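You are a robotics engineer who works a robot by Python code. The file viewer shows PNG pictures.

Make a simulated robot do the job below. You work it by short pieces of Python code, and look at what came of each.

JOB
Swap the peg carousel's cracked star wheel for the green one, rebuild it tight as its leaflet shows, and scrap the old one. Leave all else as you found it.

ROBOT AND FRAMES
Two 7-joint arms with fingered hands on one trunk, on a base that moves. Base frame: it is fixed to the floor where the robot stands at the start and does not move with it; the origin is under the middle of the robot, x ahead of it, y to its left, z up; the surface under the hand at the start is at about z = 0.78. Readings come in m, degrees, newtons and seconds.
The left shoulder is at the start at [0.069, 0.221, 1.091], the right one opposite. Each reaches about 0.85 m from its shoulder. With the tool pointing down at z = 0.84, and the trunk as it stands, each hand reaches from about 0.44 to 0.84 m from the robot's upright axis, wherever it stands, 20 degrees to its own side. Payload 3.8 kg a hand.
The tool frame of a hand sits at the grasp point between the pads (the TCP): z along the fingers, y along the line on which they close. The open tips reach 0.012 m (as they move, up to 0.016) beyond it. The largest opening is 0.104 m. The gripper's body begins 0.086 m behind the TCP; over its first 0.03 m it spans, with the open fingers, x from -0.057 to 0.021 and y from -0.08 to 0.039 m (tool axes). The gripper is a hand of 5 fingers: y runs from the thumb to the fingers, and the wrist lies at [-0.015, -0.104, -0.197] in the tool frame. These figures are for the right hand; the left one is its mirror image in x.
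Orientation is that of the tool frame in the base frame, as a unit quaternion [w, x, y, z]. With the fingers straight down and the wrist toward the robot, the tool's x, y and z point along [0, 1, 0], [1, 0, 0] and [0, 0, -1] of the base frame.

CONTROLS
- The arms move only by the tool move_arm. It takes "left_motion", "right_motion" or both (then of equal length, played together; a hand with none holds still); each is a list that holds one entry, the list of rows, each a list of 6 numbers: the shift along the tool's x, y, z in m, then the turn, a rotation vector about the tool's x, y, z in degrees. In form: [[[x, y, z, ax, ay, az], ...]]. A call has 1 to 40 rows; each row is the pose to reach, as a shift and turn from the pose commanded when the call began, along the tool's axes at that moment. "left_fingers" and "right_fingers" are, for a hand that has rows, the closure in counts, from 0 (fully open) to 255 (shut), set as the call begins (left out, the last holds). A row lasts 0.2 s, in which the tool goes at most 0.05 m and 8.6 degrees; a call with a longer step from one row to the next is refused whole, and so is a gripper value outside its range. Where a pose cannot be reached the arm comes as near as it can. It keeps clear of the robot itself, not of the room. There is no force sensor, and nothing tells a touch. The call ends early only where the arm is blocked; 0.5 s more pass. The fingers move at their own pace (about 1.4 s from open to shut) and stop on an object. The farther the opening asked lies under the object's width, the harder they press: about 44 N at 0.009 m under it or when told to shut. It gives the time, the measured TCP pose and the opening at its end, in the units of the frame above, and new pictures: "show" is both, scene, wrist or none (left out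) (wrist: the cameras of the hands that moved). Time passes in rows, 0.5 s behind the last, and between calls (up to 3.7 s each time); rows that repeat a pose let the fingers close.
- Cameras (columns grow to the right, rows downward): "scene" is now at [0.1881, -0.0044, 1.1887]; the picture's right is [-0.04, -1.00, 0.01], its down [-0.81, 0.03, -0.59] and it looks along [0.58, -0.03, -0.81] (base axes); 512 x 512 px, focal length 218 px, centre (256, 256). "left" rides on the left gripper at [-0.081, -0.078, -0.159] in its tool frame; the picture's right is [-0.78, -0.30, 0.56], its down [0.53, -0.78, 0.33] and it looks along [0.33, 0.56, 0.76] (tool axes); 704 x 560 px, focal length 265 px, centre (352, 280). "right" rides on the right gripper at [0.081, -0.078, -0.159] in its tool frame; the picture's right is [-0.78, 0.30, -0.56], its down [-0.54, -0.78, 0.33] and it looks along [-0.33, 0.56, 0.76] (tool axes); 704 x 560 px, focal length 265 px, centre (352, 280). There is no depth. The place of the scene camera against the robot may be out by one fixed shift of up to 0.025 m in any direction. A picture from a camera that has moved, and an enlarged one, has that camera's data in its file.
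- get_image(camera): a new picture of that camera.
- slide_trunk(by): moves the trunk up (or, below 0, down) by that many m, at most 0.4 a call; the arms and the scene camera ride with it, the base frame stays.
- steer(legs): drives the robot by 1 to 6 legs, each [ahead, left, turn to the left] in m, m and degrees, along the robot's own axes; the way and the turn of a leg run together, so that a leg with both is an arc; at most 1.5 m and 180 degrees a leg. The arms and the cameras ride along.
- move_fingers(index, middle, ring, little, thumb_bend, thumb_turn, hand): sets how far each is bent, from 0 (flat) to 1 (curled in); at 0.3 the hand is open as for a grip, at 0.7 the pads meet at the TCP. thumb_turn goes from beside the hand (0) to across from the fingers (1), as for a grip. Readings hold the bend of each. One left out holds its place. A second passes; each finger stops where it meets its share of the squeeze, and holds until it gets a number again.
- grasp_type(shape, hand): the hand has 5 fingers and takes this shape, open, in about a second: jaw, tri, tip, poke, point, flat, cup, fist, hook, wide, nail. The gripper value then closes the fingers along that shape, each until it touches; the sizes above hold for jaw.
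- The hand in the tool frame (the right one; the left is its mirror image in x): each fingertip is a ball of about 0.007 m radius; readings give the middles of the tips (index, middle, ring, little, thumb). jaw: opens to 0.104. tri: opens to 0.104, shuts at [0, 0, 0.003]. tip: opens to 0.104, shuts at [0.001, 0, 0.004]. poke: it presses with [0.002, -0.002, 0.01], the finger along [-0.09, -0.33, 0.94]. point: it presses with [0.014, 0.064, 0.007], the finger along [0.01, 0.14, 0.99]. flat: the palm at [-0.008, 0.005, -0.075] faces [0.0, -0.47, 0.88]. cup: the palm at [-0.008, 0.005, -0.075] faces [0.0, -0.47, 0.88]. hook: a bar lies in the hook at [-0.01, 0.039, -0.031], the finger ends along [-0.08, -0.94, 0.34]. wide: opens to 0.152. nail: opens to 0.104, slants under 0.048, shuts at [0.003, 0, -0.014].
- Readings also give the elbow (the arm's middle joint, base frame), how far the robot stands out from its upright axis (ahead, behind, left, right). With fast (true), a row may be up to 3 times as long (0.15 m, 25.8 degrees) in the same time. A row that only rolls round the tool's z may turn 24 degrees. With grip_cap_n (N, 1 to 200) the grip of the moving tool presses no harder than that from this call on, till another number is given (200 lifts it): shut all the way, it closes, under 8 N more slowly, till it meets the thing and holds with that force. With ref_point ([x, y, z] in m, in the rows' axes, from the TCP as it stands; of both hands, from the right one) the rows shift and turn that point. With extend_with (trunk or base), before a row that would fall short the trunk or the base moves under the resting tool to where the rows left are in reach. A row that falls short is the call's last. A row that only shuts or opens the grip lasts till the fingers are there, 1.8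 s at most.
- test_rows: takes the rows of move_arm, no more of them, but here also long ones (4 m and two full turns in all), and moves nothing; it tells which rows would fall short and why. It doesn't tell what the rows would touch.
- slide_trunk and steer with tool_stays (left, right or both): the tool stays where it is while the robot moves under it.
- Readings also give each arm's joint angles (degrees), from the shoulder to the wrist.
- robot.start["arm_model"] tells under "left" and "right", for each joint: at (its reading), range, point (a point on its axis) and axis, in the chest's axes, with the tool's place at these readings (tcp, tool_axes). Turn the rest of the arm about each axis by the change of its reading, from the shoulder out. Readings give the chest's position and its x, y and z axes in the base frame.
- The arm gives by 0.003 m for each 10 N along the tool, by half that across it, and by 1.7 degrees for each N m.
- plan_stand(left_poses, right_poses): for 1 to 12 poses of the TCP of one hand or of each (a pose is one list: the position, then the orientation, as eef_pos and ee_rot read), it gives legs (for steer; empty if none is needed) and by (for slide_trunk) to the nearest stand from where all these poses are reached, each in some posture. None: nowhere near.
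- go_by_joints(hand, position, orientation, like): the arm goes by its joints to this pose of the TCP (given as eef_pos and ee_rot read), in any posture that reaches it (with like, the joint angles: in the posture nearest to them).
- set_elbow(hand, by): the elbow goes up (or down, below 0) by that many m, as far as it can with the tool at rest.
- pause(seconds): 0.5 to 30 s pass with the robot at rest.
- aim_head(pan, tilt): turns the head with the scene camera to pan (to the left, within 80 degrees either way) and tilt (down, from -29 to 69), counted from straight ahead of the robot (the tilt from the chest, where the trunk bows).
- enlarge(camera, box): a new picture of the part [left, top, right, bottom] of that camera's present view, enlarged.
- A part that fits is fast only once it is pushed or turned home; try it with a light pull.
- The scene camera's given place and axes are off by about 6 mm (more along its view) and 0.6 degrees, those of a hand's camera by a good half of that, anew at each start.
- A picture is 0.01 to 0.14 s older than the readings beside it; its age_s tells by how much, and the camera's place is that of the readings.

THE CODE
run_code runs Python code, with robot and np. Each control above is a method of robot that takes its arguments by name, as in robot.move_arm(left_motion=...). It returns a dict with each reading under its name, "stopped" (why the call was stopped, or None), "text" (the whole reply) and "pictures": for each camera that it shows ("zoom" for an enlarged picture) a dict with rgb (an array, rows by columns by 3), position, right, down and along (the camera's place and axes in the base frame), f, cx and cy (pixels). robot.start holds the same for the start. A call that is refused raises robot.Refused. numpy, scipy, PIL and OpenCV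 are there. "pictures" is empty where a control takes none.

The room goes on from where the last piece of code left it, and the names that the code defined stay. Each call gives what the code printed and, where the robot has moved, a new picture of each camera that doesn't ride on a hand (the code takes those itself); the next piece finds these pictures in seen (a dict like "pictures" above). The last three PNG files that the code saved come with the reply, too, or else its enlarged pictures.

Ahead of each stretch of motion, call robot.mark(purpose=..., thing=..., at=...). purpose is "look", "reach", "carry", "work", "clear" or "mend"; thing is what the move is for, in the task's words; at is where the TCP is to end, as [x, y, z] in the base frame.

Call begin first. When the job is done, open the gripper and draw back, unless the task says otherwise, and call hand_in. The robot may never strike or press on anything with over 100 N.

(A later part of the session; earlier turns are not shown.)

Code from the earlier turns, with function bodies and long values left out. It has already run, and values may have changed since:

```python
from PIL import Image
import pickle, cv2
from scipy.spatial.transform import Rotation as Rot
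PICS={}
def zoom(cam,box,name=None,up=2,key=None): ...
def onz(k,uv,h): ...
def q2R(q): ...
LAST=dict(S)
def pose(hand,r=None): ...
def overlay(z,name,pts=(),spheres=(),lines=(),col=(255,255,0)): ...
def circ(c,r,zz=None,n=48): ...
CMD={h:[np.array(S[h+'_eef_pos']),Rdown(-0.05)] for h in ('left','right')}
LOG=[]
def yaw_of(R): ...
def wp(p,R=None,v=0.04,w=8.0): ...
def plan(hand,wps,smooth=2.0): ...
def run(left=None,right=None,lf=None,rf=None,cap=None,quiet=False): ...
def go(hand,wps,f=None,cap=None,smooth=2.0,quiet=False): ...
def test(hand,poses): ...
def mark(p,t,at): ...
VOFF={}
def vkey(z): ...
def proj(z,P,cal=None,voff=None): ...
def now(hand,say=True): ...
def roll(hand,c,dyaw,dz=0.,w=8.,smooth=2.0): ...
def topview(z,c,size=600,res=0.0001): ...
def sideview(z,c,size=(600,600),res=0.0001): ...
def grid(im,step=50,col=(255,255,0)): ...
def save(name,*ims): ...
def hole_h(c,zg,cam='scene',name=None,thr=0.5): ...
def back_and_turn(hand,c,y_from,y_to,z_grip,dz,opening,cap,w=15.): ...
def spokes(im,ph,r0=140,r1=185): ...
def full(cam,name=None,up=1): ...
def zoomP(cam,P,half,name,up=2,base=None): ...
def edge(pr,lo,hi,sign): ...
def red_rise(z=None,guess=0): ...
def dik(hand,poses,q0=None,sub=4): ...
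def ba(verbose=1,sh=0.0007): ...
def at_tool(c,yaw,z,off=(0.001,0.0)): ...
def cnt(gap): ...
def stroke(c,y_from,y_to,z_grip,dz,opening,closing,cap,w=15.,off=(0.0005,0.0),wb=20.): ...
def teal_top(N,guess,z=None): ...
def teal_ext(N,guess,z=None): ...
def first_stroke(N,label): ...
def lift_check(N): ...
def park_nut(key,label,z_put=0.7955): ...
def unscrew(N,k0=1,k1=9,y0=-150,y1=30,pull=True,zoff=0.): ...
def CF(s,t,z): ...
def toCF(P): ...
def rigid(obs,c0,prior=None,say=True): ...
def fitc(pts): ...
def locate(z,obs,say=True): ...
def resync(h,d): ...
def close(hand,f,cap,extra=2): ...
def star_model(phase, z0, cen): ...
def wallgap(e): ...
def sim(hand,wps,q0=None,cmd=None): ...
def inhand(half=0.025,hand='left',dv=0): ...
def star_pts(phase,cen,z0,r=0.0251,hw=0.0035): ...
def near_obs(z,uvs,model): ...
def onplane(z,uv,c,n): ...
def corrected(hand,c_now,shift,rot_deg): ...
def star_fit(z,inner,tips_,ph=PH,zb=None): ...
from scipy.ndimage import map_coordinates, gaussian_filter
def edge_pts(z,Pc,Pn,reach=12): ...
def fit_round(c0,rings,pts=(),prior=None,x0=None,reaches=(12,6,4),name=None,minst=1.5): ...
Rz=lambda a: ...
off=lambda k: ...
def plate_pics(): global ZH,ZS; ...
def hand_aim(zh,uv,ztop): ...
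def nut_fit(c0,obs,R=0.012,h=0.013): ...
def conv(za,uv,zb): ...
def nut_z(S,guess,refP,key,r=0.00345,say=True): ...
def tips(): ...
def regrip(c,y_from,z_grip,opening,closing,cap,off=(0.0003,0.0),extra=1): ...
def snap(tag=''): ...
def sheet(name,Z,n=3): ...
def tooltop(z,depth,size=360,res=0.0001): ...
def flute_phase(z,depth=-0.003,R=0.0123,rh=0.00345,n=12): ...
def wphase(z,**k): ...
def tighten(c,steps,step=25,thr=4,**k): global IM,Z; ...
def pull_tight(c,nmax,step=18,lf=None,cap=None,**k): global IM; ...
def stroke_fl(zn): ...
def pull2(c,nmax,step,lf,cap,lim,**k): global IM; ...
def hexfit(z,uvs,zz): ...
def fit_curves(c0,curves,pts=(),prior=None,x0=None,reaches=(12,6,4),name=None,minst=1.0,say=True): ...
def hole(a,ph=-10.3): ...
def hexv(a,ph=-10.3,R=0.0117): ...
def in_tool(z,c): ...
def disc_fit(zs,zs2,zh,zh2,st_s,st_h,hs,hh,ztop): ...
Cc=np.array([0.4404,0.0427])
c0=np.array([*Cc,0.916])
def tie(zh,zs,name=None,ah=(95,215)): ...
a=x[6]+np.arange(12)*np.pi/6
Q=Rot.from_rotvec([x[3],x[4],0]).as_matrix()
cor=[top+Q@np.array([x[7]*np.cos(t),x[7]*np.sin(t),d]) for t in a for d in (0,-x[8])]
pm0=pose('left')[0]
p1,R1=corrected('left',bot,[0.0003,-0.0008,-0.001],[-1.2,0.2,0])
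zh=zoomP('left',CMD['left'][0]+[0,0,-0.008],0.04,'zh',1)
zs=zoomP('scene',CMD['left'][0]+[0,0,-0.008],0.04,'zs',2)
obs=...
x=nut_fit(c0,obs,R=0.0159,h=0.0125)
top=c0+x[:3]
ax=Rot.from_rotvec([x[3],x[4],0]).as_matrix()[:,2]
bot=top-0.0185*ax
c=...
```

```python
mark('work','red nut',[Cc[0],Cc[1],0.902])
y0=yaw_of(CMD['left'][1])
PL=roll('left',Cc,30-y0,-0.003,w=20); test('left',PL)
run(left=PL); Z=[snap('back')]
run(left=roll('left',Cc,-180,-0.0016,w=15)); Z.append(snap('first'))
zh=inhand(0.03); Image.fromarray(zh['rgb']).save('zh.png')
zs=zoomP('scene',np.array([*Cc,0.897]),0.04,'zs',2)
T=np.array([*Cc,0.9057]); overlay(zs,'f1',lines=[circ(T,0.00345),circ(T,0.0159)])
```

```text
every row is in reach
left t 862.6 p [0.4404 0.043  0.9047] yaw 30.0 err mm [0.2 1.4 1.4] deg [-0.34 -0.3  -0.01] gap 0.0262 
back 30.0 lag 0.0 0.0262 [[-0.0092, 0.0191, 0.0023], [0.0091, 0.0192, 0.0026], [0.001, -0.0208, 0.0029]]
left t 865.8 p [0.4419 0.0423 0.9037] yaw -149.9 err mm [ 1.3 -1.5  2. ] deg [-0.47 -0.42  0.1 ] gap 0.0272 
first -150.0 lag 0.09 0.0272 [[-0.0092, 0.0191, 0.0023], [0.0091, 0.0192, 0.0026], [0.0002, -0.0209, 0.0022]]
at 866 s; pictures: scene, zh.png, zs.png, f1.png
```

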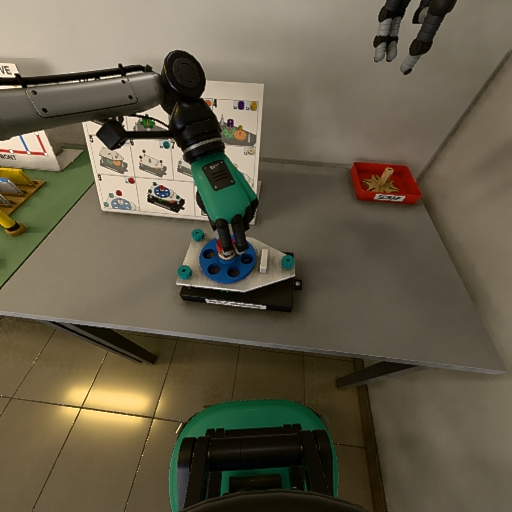

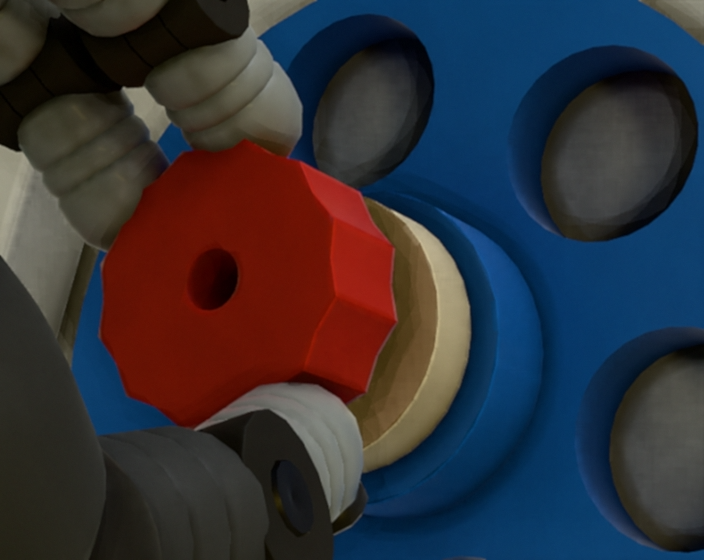

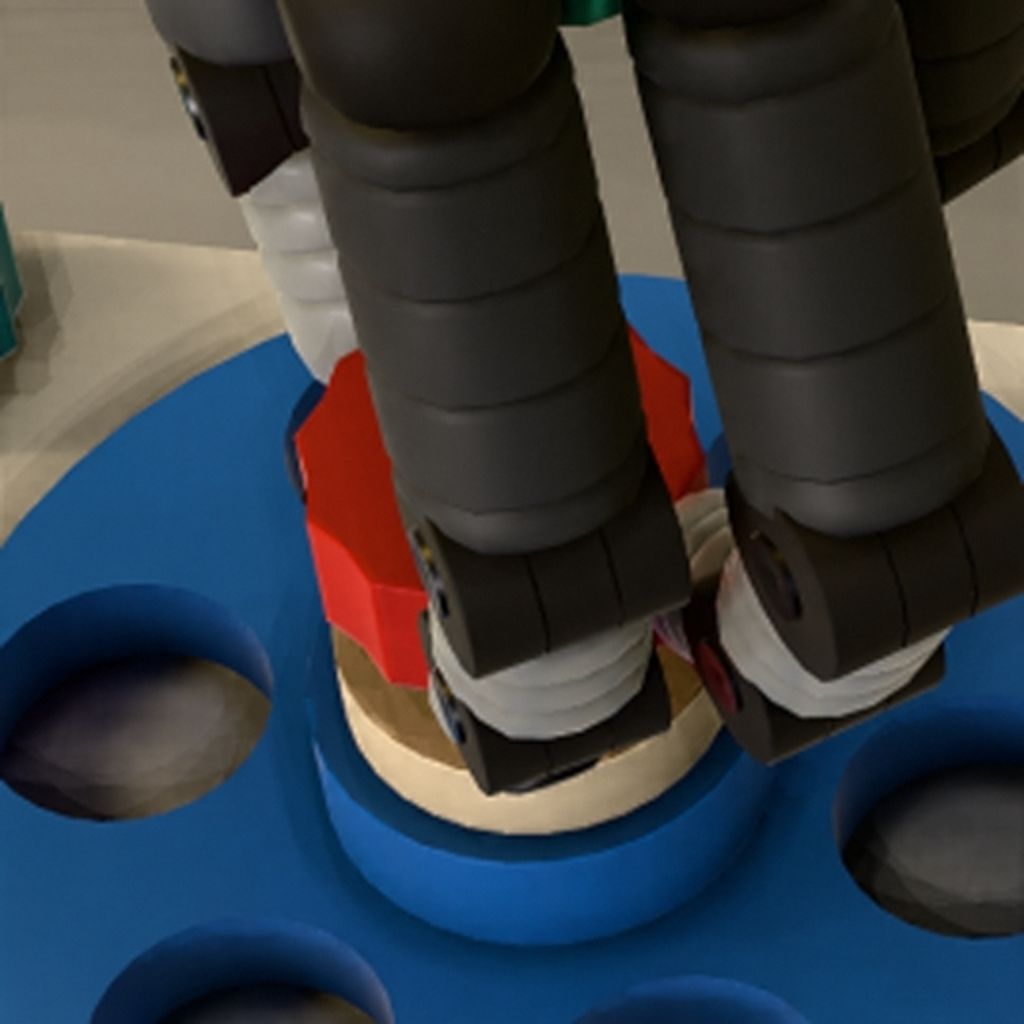

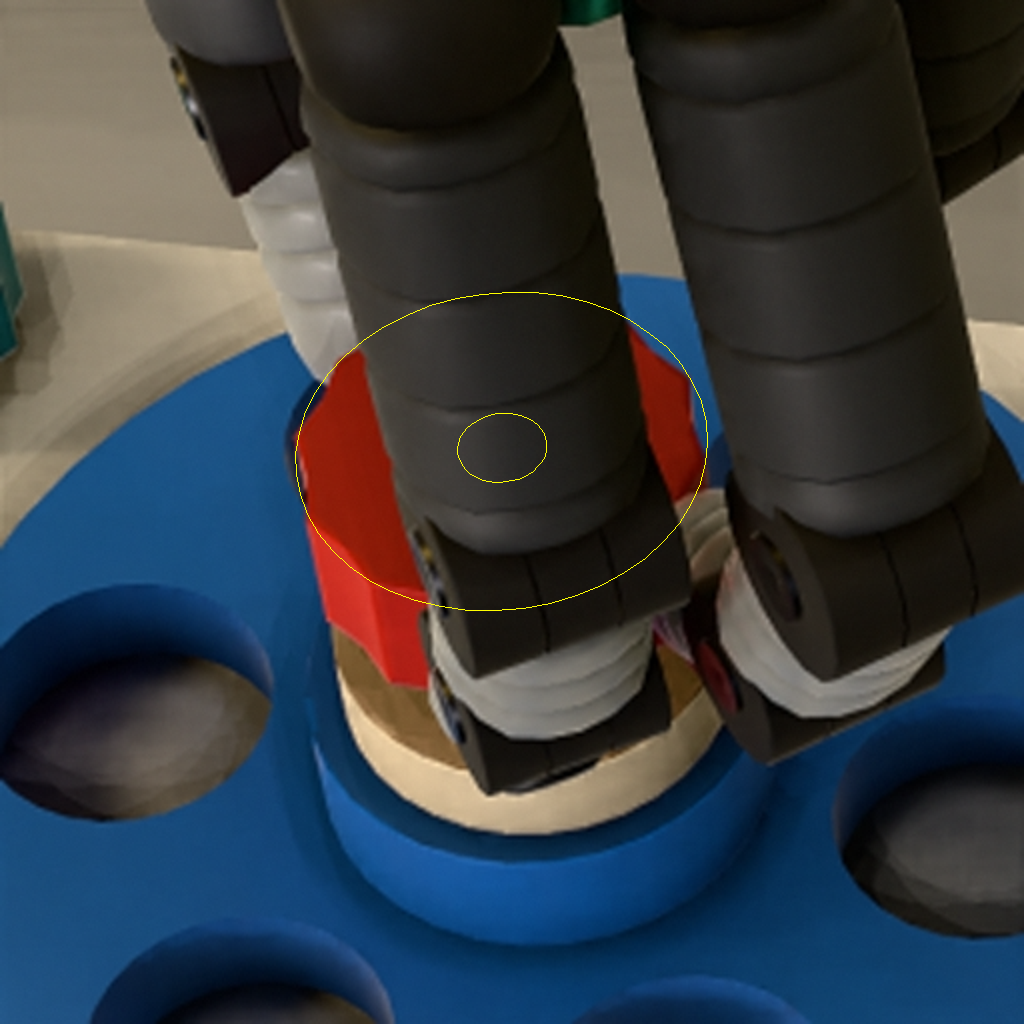

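```python
SP=[zs]; HP=[zh]
def red_z(z,guess):
    """height of the nut's top from its left flute corners (axis fixed on the stud)"""
    g=cv2.GaussianBlur(z['rgb'].astype('f4'),(0,0),0.8); best=[]
    gx=cv2.Sobel(g,cv2.CV_32F,1,0); gy=cv2.Sobel(g,cv2.CV_32F,0,1); e=np.sqrt(np.sqrt((gx**2+gy**2).sum(-1)))
    a=np.radians(np.arange(62,138,1.0))
    for zz in np.arange(guess-0.002,guess+0.002,0.00005):
        for ph in np.arange(0,30,0.5):
            t=np.abs(((np.degrees(a)-ph)/30+0.5)%1-0.5)*2; r=0.0158*(1-0.07*t)
            P=np.stack([Cc[0]+r*np.cos(a),Cc[1]+r*np.sin(a),np.full_like(a,zz)],1)
            k=np.degrees(a)>118; P2=P[k]-[0,0,0.0125]
            uv=proj(z,np.concatenate([P,P2]))/z['up']
            best.append((map_coordinates(e,[uv[:,1],uv[:,0]],order=1).mean(),zz,ph))
    s,zz,ph=max(best); return round(zz,5),ph,round(s,2)
print(red_z(zs,0.906))
topz=0.9057
for i in range(2):
    stroke(Cc,30,-150,topz-0.0031,-0.0009,138,208,15,off=(0.0003,0)); topz-=0.0005
    Z.append(snap('stroke')); z=zoomP('scene',np.array([*Cc,0.897]),0.04,None,2); SP.append(z); HP.append(inhand(0.03))
    print('   expected',round(topz,4),'seen',red_z(z,topz))
save('a',*[grid(sideview(z,np.array([*Cc,0.897]),(450,600))) for z in SP])
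```

```text
(np.float64(0.9058), np.float64(18.5), np.float32(10.64))
stroke -150.0 lag 0.1 0.027 [[-0.0087, 0.0178, 0.003], [0.0091, 0.0186, 0.0035], [0.0008, -0.0206, 0.0028]]
   expected 0.9052 seen (np.float64(0.9051), np.float64(14.5), np.float32(10.95))
stroke -150.0 lag 0.1 0.024 [[-0.0097, 0.018, 0.0042], [0.0107, 0.0181, 0.0035], [0.0014, -0.0202, 0.0025]]
   expected 0.9047 seen (np.float64(0.90445), np.float64(13.5), np.float32(11.1))
at 882 s; pictures: scene, a.png
```

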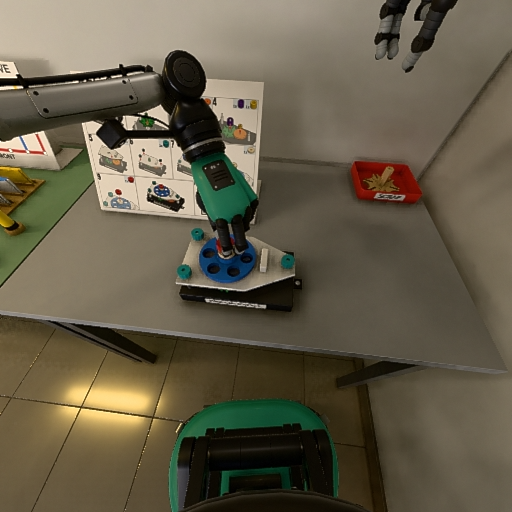

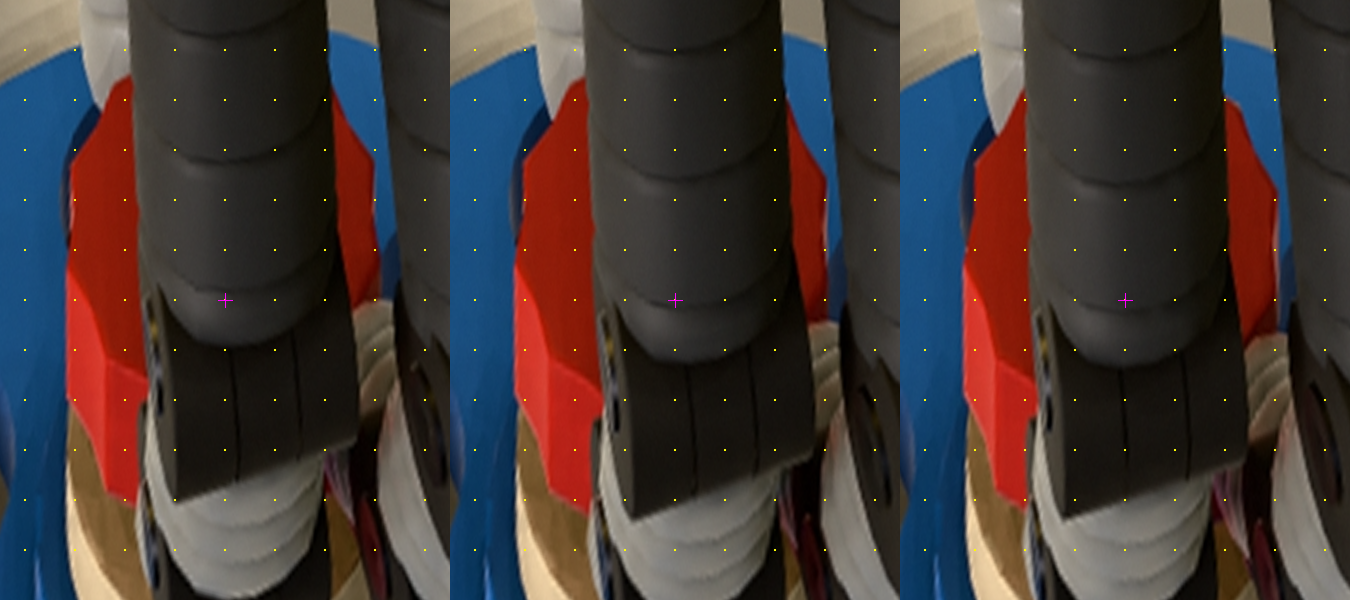

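```python
n0=len(SP); E=[]
for i in range(4):
    stroke(Cc,30,-150,topz-0.0031,-0.0009,138,207,15,off=(0.0003,0)); topz-=0.0005; E.append(topz)
    Z.append(snap('stroke')); SP.append(zoomP('scene',np.array([*Cc,0.897]),0.04,None,2))
for z,e in zip(SP[n0:],E): print('   expected',round(e,4),'seen',red_z(z,e))
for k in ['s0','s1','s2','s3','s4','S0','s5']:
    z=PICS[k]; print(k,z['cam'],z['rgb'].shape,round(z['f']),z.get('up'),np.round(z['position'],4),proj(z,np.array([*Cc,0.902])).round(0))
save('a',*[grid(sideview(z,np.array([*Cc,0.897]),(450,600))) for z in [PICS['s2'],PICS['s5'],SP[-1]]])
```

```text
stroke -150.0 lag -0.0 0.0225 [[-0.0089, 0.0171, 0.0047], [0.0103, 0.0184, 0.0043], [0.0, -0.0202, 0.0036]]
stroke -150.0 lag 0.1 0.0233 [[-0.0088, 0.0174, 0.003], [0.0103, 0.0181, 0.0044], [-0.0005, -0.0204, 0.0032]]
stroke -150.0 lag -0.42 0.025 [[-0.0088, 0.0174, 0.0027], [0.0083, 0.0184, 0.0024], [0.001, -0.0194, 0.0021]]
stroke -150.0 lag 0.09 0.0263 [[-0.0089, 0.018, 0.003], [0.0104, 0.0175, 0.0027], [-0.0004, -0.0202, 0.003]]
   expected 0.9042 seen (np.float64(0.9041), np.float64(17.0), np.float32(12.72))
   expected 0.9037 seen (np.float64(0.90345), np.float64(11.0), np.float32(10.43))
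   expected 0.9032 seen (np.float64(0.90305), np.float64(13.5), np.float32(12.5))
   expected 0.9027 seen (np.float64(0.90225), np.float64(11.5), np.float32(11.24))
s0 scene (512, 512, 3) 796 2 [ 0.1881 -0.0044  1.1887] [422. 315.]
s1 scene (512, 512, 3) 1858 2 [ 0.1881 -0.0044  1.1887] [-926. 1213.]
s2 scene (512, 512, 3) 2593 2 [ 0.1881 -0.0044  1.1887] [494. 358.]
s3 scene (512, 512, 3) 2593 2 [ 0.1881 -0.0044  1.1887] [1447. -261.]
s4 scene (512, 512, 3) 2103 2 [ 0.1881 -0.0044  1.1887] [-430.  136.]
S0 scene (512, 512, 3) 218 1 [ 0.1881 -0.0044  1.1887] [226. 243.]
s5 scene (512, 512, 3) 2477 2 [ 0.1883 -0.0041  1.1882] [519. 520.]
at 915 s; pictures: scene, a.png
```

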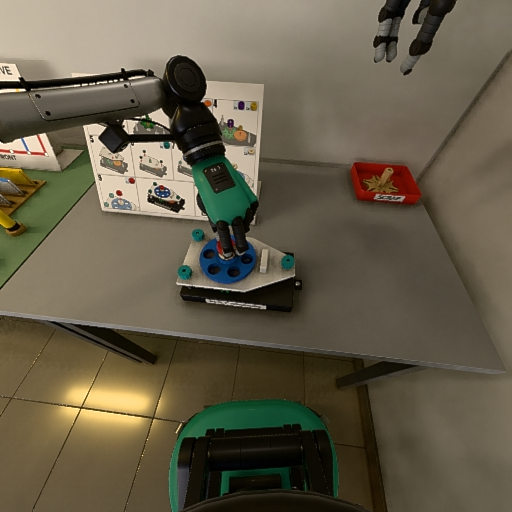

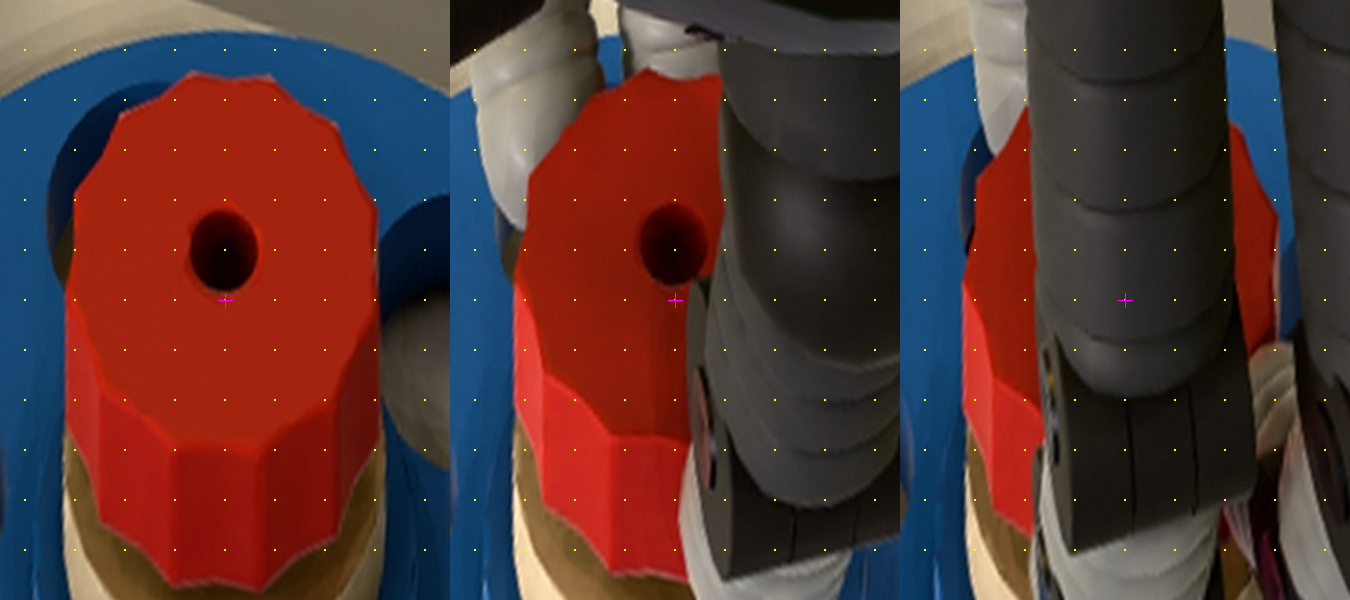

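```python
print('start',red_z(PICS['s2'],0.902),'after first loosening',red_z(PICS['s5'],0.9025))
for i in range(0,11):
    h,c,L=LOG[i]; print(i,h,np.round(c[0],4),round(yaw_of(c[1])),L['left_finger_gap'])
w,im=wphase(Z[-1],R=0.0159); w2,im2=wphase(inhand(0.03),R=0.0159)
save('a',im,im2)
```

```text
start (np.float64(0.9028), np.float64(23.0), np.float32(10.56)) after first loosening (np.float64(0.9027), np.float64(15.0), np.float32(11.62))
0 left [0.452 0.1   1.   ] -70 0.0551
1 left [0.4406 0.0418 0.927 ] -150 0.0551
2 left [0.4405 0.0437 0.9001] -150 0.0551
3 left [0.4397 0.0433 0.8992] -150 0.0258
4 left [0.4417 0.0417 0.9002] 30 0.0202
5 left [0.4397 0.0433 0.8997] -150 0.0503
6 left [0.4417 0.0417 0.9017] 30 0.0227
7 left [0.4397 0.0433 0.9   ] -150 0.05
8 left [0.4397 0.0433 0.9   ] -150 0.0255
9 left [0.4394 0.0423 0.9003] -105 0.0218
10 left [0.4417 0.0417 0.901 ] 30 0.0208
   in-hand 13.0 [0.2 1.2] world 16.9
   in-hand 13.0 [0.2 1.2] world 16.9
at 915 s; pictures: a.png
```

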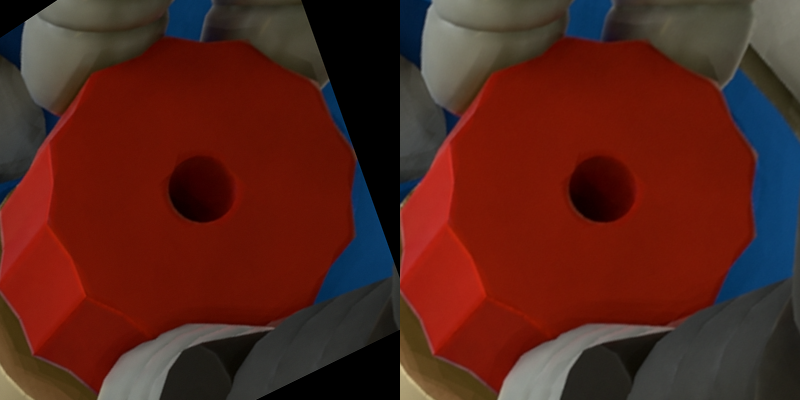

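```python
def snap(tag=''):
    z=inhand(0.026); print(tag,round(yaw_of(CMD['left'][1]),1),'lag',round(((yaw_of(pose('left')[1])-yaw_of(CMD['left'][1])+180)%360-180),2),LAST['left_finger_gap'],tips()); return z
stroke(Cc,30,-150,topz-0.0031,-0.0007,138,207,15,off=(0.0003,0)); topz-=0.0005
Z.append(snap('stroke 8')); SP.append(zoomP('scene',np.array([*Cc,0.897]),0.04,None,2))
w,im=wphase(Z[-1],R=0.0159); print(red_z(SP[-1],topz))
for z in Z[1:-1]: wphase(z,R=0.0159)
save('a',*[grid(sideview(z,np.array([*Cc,0.897]),(450,600))) for z in [PICS['s2'],SP[-2],SP[-1]]]); save('b',im)
```

```text
stroke 8 -150.0 lag -0.01 0.0263 [[-0.0085, 0.0192, 0.0033], [0.0086, 0.0177, 0.0035], [-0.0039, -0.0202, 0.0024]]
   in-hand 2.0 [-1.   0.8] world 27.8
(np.float64(0.9022), np.float64(5.0), np.float32(10.33))
   in-hand 5.5 [-0.5  1.4] world 24.4
   in-hand 9.5 [0.2 1.1] world 20.5
   in-hand 11.0 [0.8 1.1] world 19.1
   in-hand 12.0 [0.7 0.8] world 17.9
   in-hand 13.0 [0.4 1. ] world 16.9
   in-hand 15.5 [0.8 1.1] world 14.0
   in-hand 13.0 [0.2 1.2] world 16.9
at 923 s; pictures: scene, a.png, b.png
```

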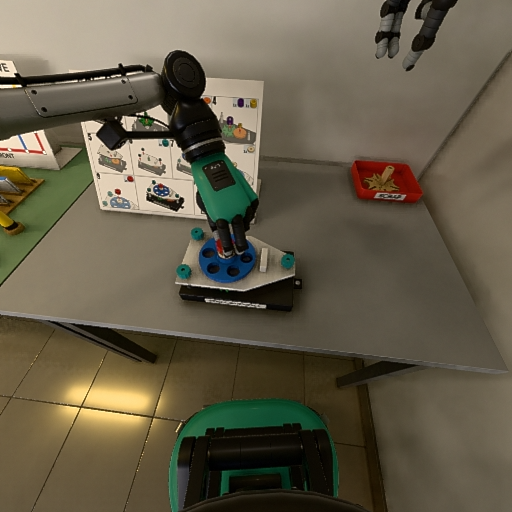

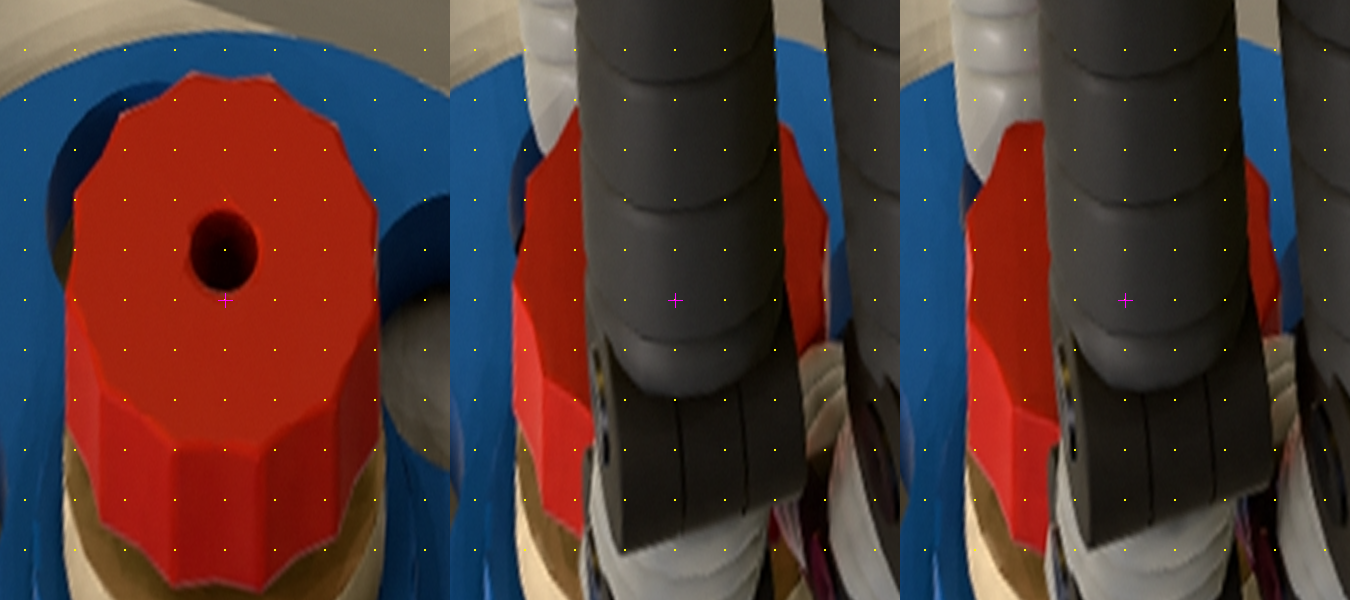

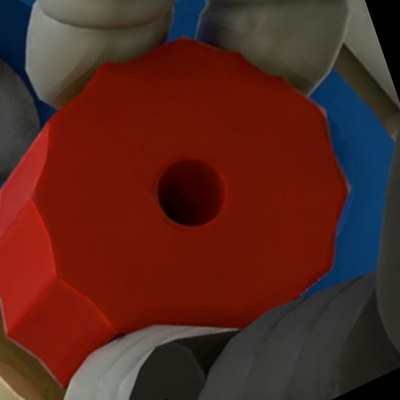

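```python
mark('work','red nut',[Cc[0],Cc[1],0.8988])
regrip(Cc,-75,0.8988,138,214,28)
Z.append(snap('regrip'))
pull2(Cc,1,18,214,28,99,R=0.0159)
SP.append(zoomP('scene',np.array([*Cc,0.897]),0.04,None,2))
save('b',*[grid(sideview(z,np.array([*Cc,0.897]),(450,600))) for z in [PICS['s2'],SP[-2],SP[-1]]])
```

```text
regrip -75.0 lag -0.05 0.0217 [[-0.0102, 0.0179, 0.0042], [0.0094, 0.019, 0.0027], [0.0007, -0.0193, 0.0023]]
   in-hand 17.0 [0.7 2.4] world 27.9
 -93.0 lag 0.36 0.0223 [[-0.0082, 0.0186, 0.004], [0.0102, 0.0175, 0.0032], [-0.0051, -0.0191, 0.0014]]
   in-hand 1.0 [-0.8  1.4] world 26.4
   advance 1.5 lagged 16.5
at 929 s; pictures: scene, a.png, b.png
```

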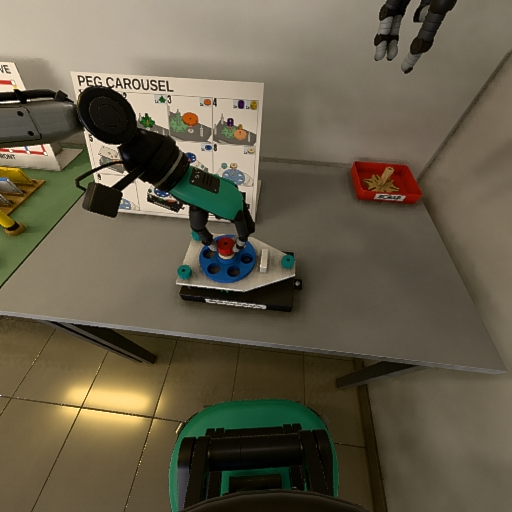

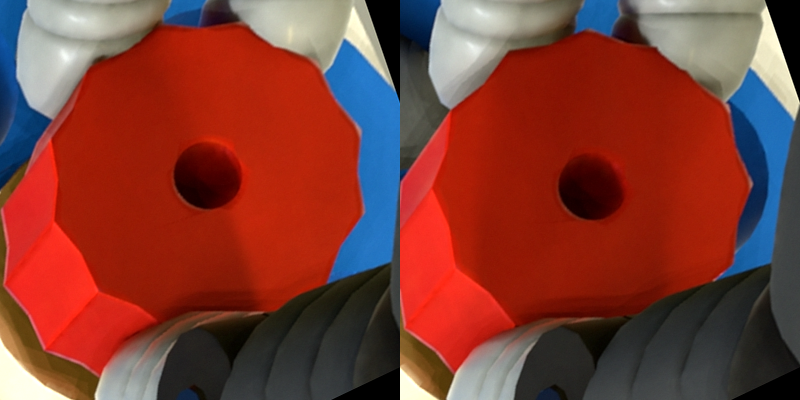

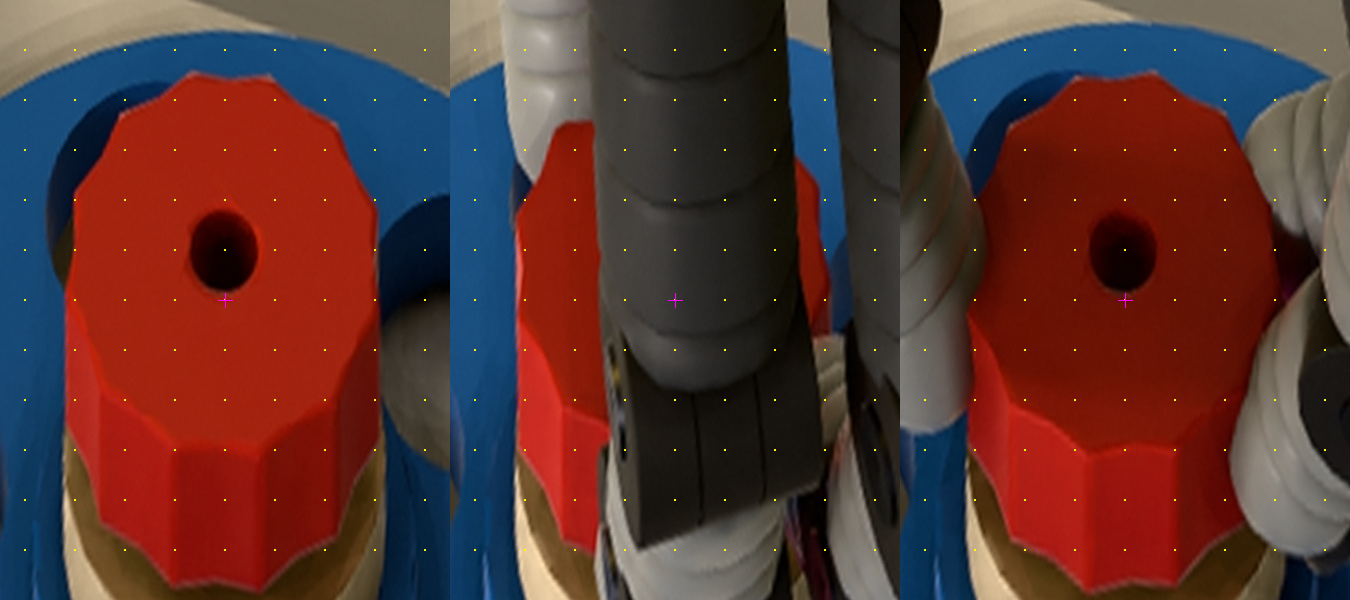

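```python
def lagof(c,L): return round(((yaw_of(q2R(L['left_ee_rot']))-yaw_of(c[1])+180)%360-180),2)
for i,(h,c,L) in enumerate(LOG):
    if h=='left' and (i<11 or 195<=i<=212 or 232<=i<=245 or 262<=i<=275 or i>=len(LOG)-7) :
        t=np.array(L['left_fingertips'])
        print(i,np.round(c[0],3),round(yaw_of(c[1])),'lag',lagof(c,L),'gap',L['left_finger_gap'],'thumb x',t[4,0],'idx/mid x',t[0,0],t[1,0], 'j7',L['left_joints'][-1] if 'left_joints' in L else '')
```

```text
0 [0.452 0.1   1.   ] -70 lag 0.04 gap 0.0551 thumb x 0.0011 idx/mid x -0.007 0.0089 j7 
1 [0.441 0.042 0.927] -150 lag 0.15 gap 0.0551 thumb x 0.0011 idx/mid x -0.007 0.0089 j7 
2 [0.441 0.044 0.9  ] -150 lag 0.25 gap 0.0551 thumb x 0.0011 idx/mid x -0.007 0.0089 j7 
3 [0.44  0.043 0.899] -150 lag 0.25 gap 0.0258 thumb x -0.0001 idx/mid x -0.0089 0.0083 j7 
4 [0.442 0.042 0.9  ] 30 lag -0.0 gap 0.0202 thumb x -0.001 idx/mid x -0.0077 0.0078 j7 
5 [0.44  0.043 0.9  ] -150 lag -0.26 gap 0.0503 thumb x -0.0005 idx/mid x -0.0083 0.0094 j7 
6 [0.442 0.042 0.902] 30 lag -0.26 gap 0.0227 thumb x 0.0 idx/mid x -0.0093 0.0097 j7 
7 [0.44  0.043 0.9  ] -150 lag 0.15 gap 0.05 thumb x 0.0004 idx/mid x -0.0086 0.0075 j7 
8 [0.44  0.043 0.9  ] -150 lag 0.15 gap 0.0255 thumb x -0.0004 idx/mid x -0.0087 0.0084 j7 
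9 [0.439 0.042 0.9  ] -105 lag -0.17 gap 0.0218 thumb x -0.0002 idx/mid x -0.0091 0.0096 j7 
10 [0.442 0.042 0.901] 30 lag -0.1 gap 0.0208 thumb x 0.001 idx/mid x -0.0086 0.0096 j7 
195 [ 0.422 -0.071  0.869] -150 lag -0.1 gap 0.0182 thumb x -0.0007 idx/mid x -0.009 0.0093 j7 
196 [ 0.422 -0.072  0.87 ] 30 lag 0.25 gap 0.0341 thumb x -0.0004 idx/mid x -0.0094 0.0094 j7 
197 [ 0.422 -0.071  0.869] -150 lag 0.15 gap 0.0193 thumb x -0.0013 idx/mid x -0.0091 0.0089 j7 
198 [ 0.422 -0.072  0.869] 30 lag -0.0 gap 0.0342 thumb x 0.0008 idx/mid x -0.0084 0.0096 j7 
199 [ 0.422 -0.071  0.868] -150 lag 0.15 gap 0.0192 thumb x 0.0014 idx/mid x -0.008 0.0093 j7 
200 [ 0.422 -0.072  0.869] 30 lag -0.0 gap 0.0343 thumb x -0.0001 idx/mid x -0.008 0.0092 j7 
201 [ 0.422 -0.071  0.868] -150 lag 0.25 gap 0.0174 thumb x -0.0003 idx/mid x -0.009 0.0083 j7 
202 [ 0.422 -0.072  0.868] 30 lag -0.0 gap 0.0322 thumb x -0.0006 idx/mid x -0.0094 0.0086 j7 
203 [ 0.422 -0.071  0.867] -150 lag 0.1 gap 0.0182 thumb x -0.0009 idx/mid x -0.0089 0.0093 j7 
204 [ 0.422 -0.072  0.868] 30 lag 0.25 gap 0.0336 thumb x 0.0002 idx/mid x -0.0094 0.0092 j7 
205 [ 0.422 -0.072  0.868] 30 lag -0.0 gap 0.0177 thumb x -0.0008 idx/mid x -0.0091 0.0081 j7 
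206 [ 0.422 -0.072  0.868] -15 lag 0.14 gap 0.0161 thumb x -0.0004 idx/mid x -0.008 0.0098 j7 
207 [ 0.422 -0.072  0.868] -60 lag 0.13 gap 0.0184 thumb x -0.0008 idx/mid x -0.0098 0.0088 j7 
208 [ 0.422 -0.071  0.868] -75 lag 0.17 gap 0.0158 thumb x -0.0003 idx/mid x -0.0082 0.0088 j7 
209 [ 0.422 -0.071  0.868] -90 lag 0.23 gap 0.0126 thumb x -0.0003 idx/mid x -0.0089 0.0088 j7 
210 [ 0.422 -0.071  0.868] -105 lag 0.75 gap 0.0125 thumb x -0.003 idx/mid x -0.0093 0.0088 j7 
211 [ 0.422 -0.071  0.868] -105 lag 0.3 gap 0.0362 thumb x 0.0008 idx/mid x -0.0088 0.0083 j7 
212 [0.44  0.28  0.825] -88 lag 0.06 gap 0.0362 thumb x 0.0008 idx/mid x -0.0088 0.0083 j7 
232 [0.496 0.105 0.868] -150 lag -0.1 gap 0.0195 thumb x 0.0011 idx/mid x -0.009 0.0089 j7 
233 [0.496 0.104 0.868] 30 lag 0.1 gap 0.0341 thumb x 0.0005 idx/mid x -0.0083 0.0078 j7 
234 [0.496 0.104 0.868] 30 lag 0.16 gap 0.0122 thumb x -0.0002 idx/mid x -0.0083 0.009 j7 
235 [0.496 0.104 0.868] 5 lag 0.11 gap 0.0114 thumb x -0.0002 idx/mid x -0.0103 0.0104 j7 
236 [0.496 0.104 0.868] -20 lag -0.11 gap 0.0142 thumb x 0.0 idx/mid x -0.0106 0.0097 j7 
237 [0.496 0.104 0.868] -32 lag 0.25 gap 0.0148 thumb x -0.0012 idx/mid x -0.0085 0.0094 j7 
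238 [0.496 0.104 0.868] -47 lag 0.33 gap 0.0141 thumb x -0.0007 idx/mid x -0.0096 0.0087 j7 
239 [0.496 0.105 0.868] -65 lag 0.29 gap 0.0118 thumb x -0.0017 idx/mid x -0.0115 0.0105 j7 
240 [0.496 0.105 0.868] -77 lag 0.44 gap 0.0112 thumb x -0.0018 idx/mid x -0.0114 0.0093 j7 
241 [0.496 0.105 0.868] -95 lag 0.41 gap 0.0122 thumb x -0.0025 idx/mid x -0.0115 0.0093 j7 
242 [0.496 0.105 0.868] -113 lag 0.74 gap 0.0121 thumb x -0.0024 idx/mid x -0.0115 0.0093 j7 
243 [0.496 0.105 0.868] -131 lag -0.48 gap 0.005 thumb x 0.0127 idx/mid x -0.0097 0.0089 j7 
244 [0.496 0.105 0.868] -131 lag -0.11 gap 0.0377 thumb x -0.0001 idx/mid x -0.0099 0.0082 j7 
245 [0.451 0.338 0.825] -80 lag 0.21 gap 0.0377 thumb x -0.0001 idx/mid x -0.0099 0.0082 j7 
262 [0.407 0.119 0.869] -27 lag -0.07 gap 0.0337 thumb x -0.0002 idx/mid x -0.0092 0.009 j7 
263 [0.407 0.119 0.868] 155 lag 0.09 gap 0.0188 thumb x -0.0001 idx/mid x -0.0084 0.0086 j7 
264 [0.407 0.119 0.868] -27 lag 0.34 gap 0.0337 thumb x 0.0007 idx/mid x -0.008 0.0095 j7 
265 [0.407 0.119 0.868] 155 lag 0.09 gap 0.0189 thumb x -0.0001 idx/mid x -0.0097 0.0093 j7 
266 [0.407 0.119 0.868] -27 lag 0.34 gap 0.0341 thumb x -0.0004 idx/mid x -0.0078 0.0096 j7 
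267 [0.407 0.119 0.868] -27 lag 0.19 gap 0.0213 thumb x -0.0004 idx/mid x -0.0098 0.0098 j7 
268 [0.407 0.119 0.868] -77 lag 0.1 gap 0.0178 thumb x -0.0012 idx/mid x -0.0098 0.0098 j7 
269 [0.407 0.119 0.868] -97 lag 0.12 gap 0.0161 thumb x -0.0017 idx/mid x -0.0075 0.0114 j7 
270 [0.407 0.119 0.868] -112 lag 0.32 gap 0.0157 thumb x 0.0002 idx/mid x -0.0108 0.0115 j7 
271 [0.407 0.119 0.868] -127 lag 0.64 gap 0.0149 thumb x -0.0033 idx/mid x -0.0098 0.0104 j7 
272 [0.407 0.119 0.868] -137 lag 0.59 gap 0.0147 thumb x 0.0016 idx/mid x -0.0119 0.0088 j7 
273 [0.407 0.119 0.868] -137 lag -0.03 gap 0.042 thumb x -0.0001 idx/mid x -0.0089 0.0088 j7 
274 [ 0.424 -0.21   0.83 ] -101 lag -0.25 gap 0.0581 thumb x -0.0002 idx/mid x -0.0091 0.0095 j7 
275 [ 0.424 -0.21   0.8  ] -101 lag 0.22 gap 0.0581 thumb x -0.0002 idx/mid x -0.0091 0.0095 j7 
317 [0.441 0.042 0.9  ] 30 lag 0.16 gap 0.0479 thumb x 0.0007 idx/mid x -0.0089 0.0091 j7 
318 [0.44  0.043 0.899] -150 lag 0.09 gap 0.0263 thumb x -0.0004 idx/mid x -0.0089 0.0104 j7 
319 [0.441 0.042 0.9  ] 30 lag 0.1 gap 0.0479 thumb x 0.0001 idx/mid x -0.009 0.0093 j7 
320 [0.44  0.043 0.899] -150 lag -0.01 gap 0.0263 thumb x -0.0039 idx/mid x -0.0085 0.0086 j7 
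321 [0.44  0.043 0.899] -75 lag -0.18 gap 0.0481 thumb x 0.0001 idx/mid x -0.0085 0.0098 j7 
322 [0.44  0.043 0.899] -75 lag -0.05 gap 0.0217 thumb x 0.0007 idx/mid x -0.0102 0.0094 j7 
323 [0.44  0.043 0.899] -93 lag 0.36 gap 0.0223 thumb x -0.0051 idx/mid x -0.0082 0.0102 j7
at 929 s; pictures: none, as the robot has not moved
```

```python
regrip(Cc,-105,0.8988,150,230,38)
Z.append(snap('regrip'))
pull2(Cc,1,15,230,38,99,R=0.0159)
SP.append(zoomP('scene',np.array([*Cc,0.897]),0.04,None,2))
save('b',*[grid(sideview(z,np.array([*Cc,0.897]),(450,600))) for z in [PICS['s2'],SP[-2],SP[-1]]])
```

```text
regrip -105.0 lag -0.06 0.0213 [[-0.0105, 0.0179, 0.0042], [0.0114, 0.0193, 0.0034], [0.0015, -0.0179, 0.0025]]
   in-hand 19.0 [1.9 2.8] world 25.9
 -120.0 lag 0.67 0.0183 [[-0.0143, 0.0168, 0.0044], [0.0084, 0.018, 0.0034], [-0.0038, -0.0192, 0.0026]]
   in-hand 12.5 [-2.   2.4] world 18.1
   advance 7.8 lagged 7.2
at 933 s; pictures: scene, a.png, b.png
```

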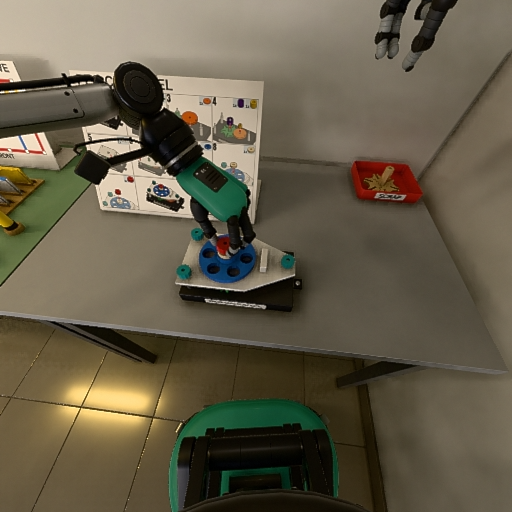

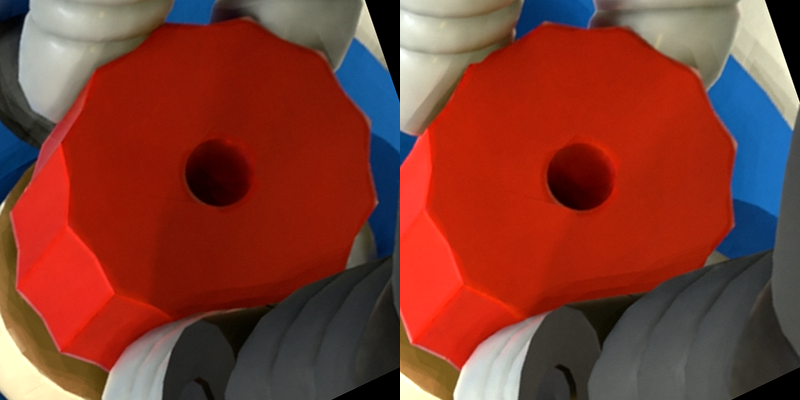

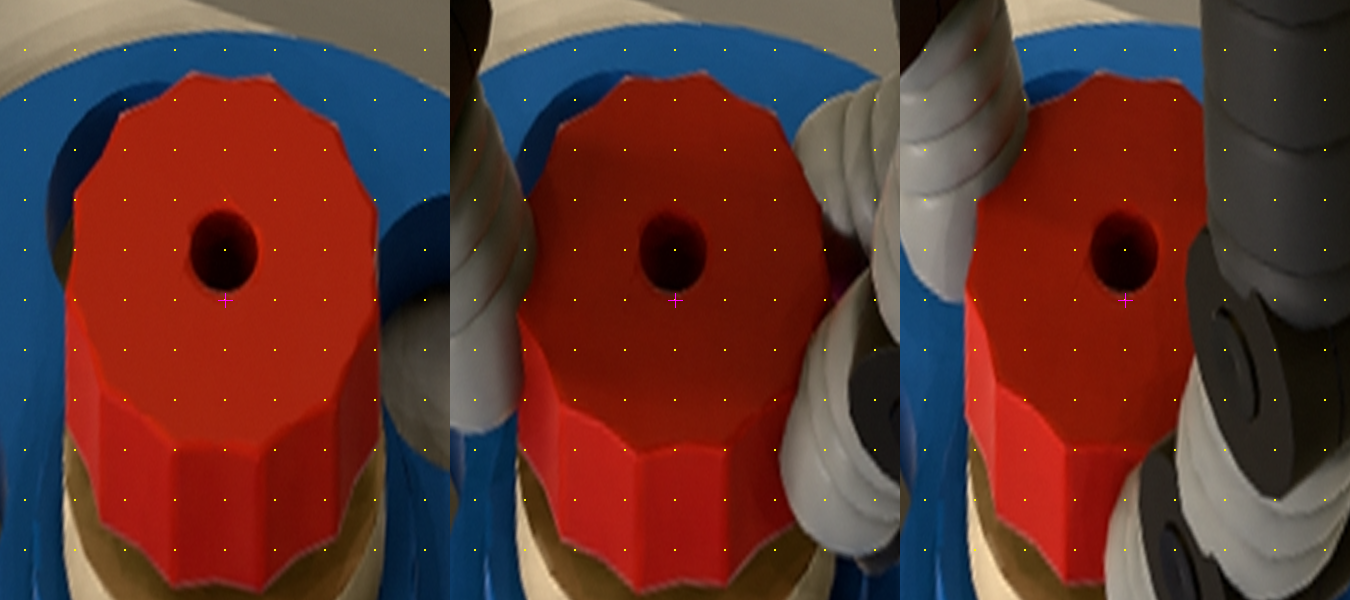

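```python
p0=CMD['left'][0].copy(); end=np.array([0.43,0.30,1.02])
mark('clear','red nut',end)
run(left=[tuple(CMD['left'])]*2,lf=125,quiet=True); print(LAST['left_finger_gap'])
PL=plan('left',[wp(p0+[0,0,0.025],None,v=0.012),wp(p0+[0,0.02,0.07],-112,v=0.025),wp(end,-50,v=0.04)],2.5); test('left',PL)
run(left=PL,lf=60)
za=zoomP('scene',np.array([0.44,0.02,0.84]),0.16,'za',2)
zb=zoomP('scene',np.array([*Cc,0.885]),0.045,None,2); PICS['s_final']=zb
save('b',*[grid(sideview(z,np.array([*Cc,0.89]),(500,700))) for z in [PICS['s2'],zb]])
```

```text
0.0527
every row is in reach
left t 938.6 p [0.4302 0.2998 1.0206] yaw -50.0 err mm [ 0.2 -0.2  0.6] deg [-0.28 -0.23 -0.01] gap 0.0799
at 939 s; pictures: scene, za.png, b.png
```

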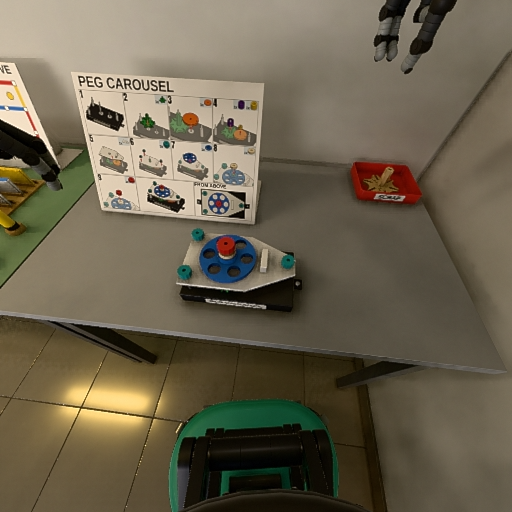

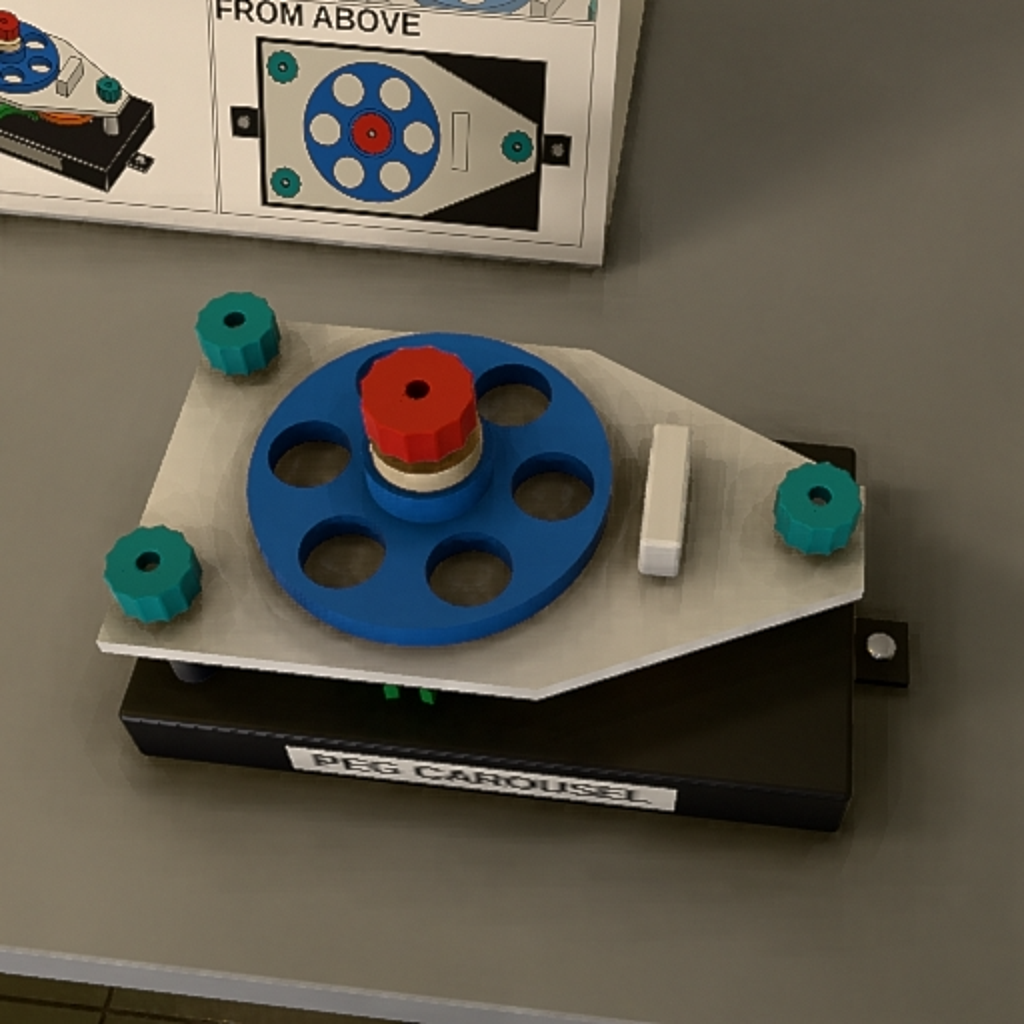

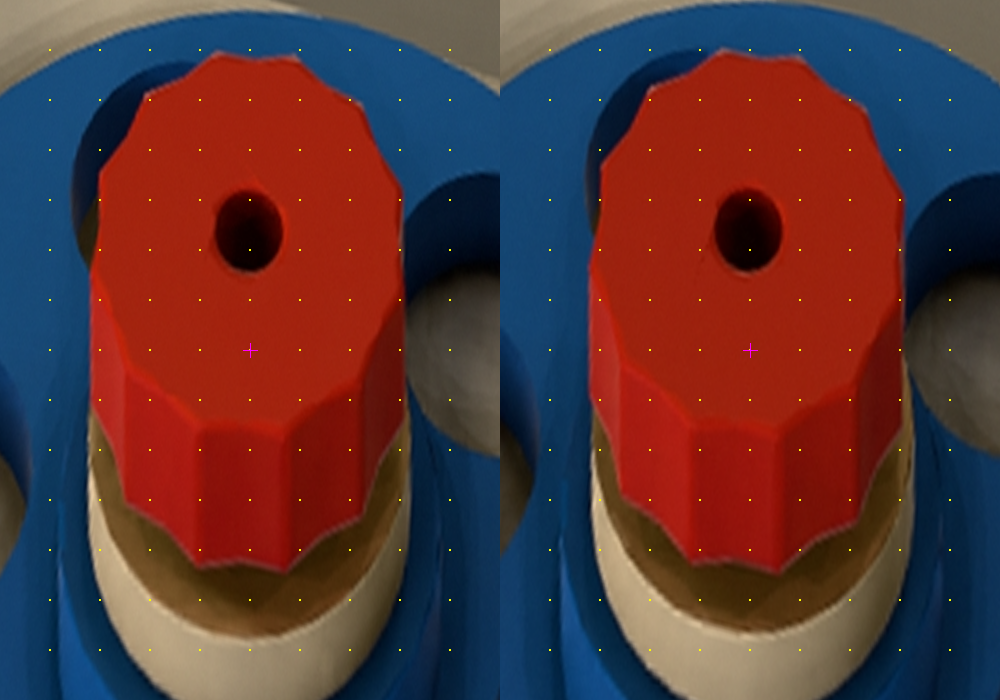

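```python
S=full('scene',None,1)
a=np.array(Image.fromarray(PICS['S0']['rgb']).resize((768,768),Image.BICUBIC)); b=np.array(Image.fromarray(S['rgb']).resize((768,768),Image.BICUBIC))
save('a',a,b)
zoom('scene',[70,60,270,230],'zl',2)
zoom('scene',[340,140,430,225],'zk',1.5)
```

```text
at 939 s; pictures: a.png, zl.png, zk.png
```

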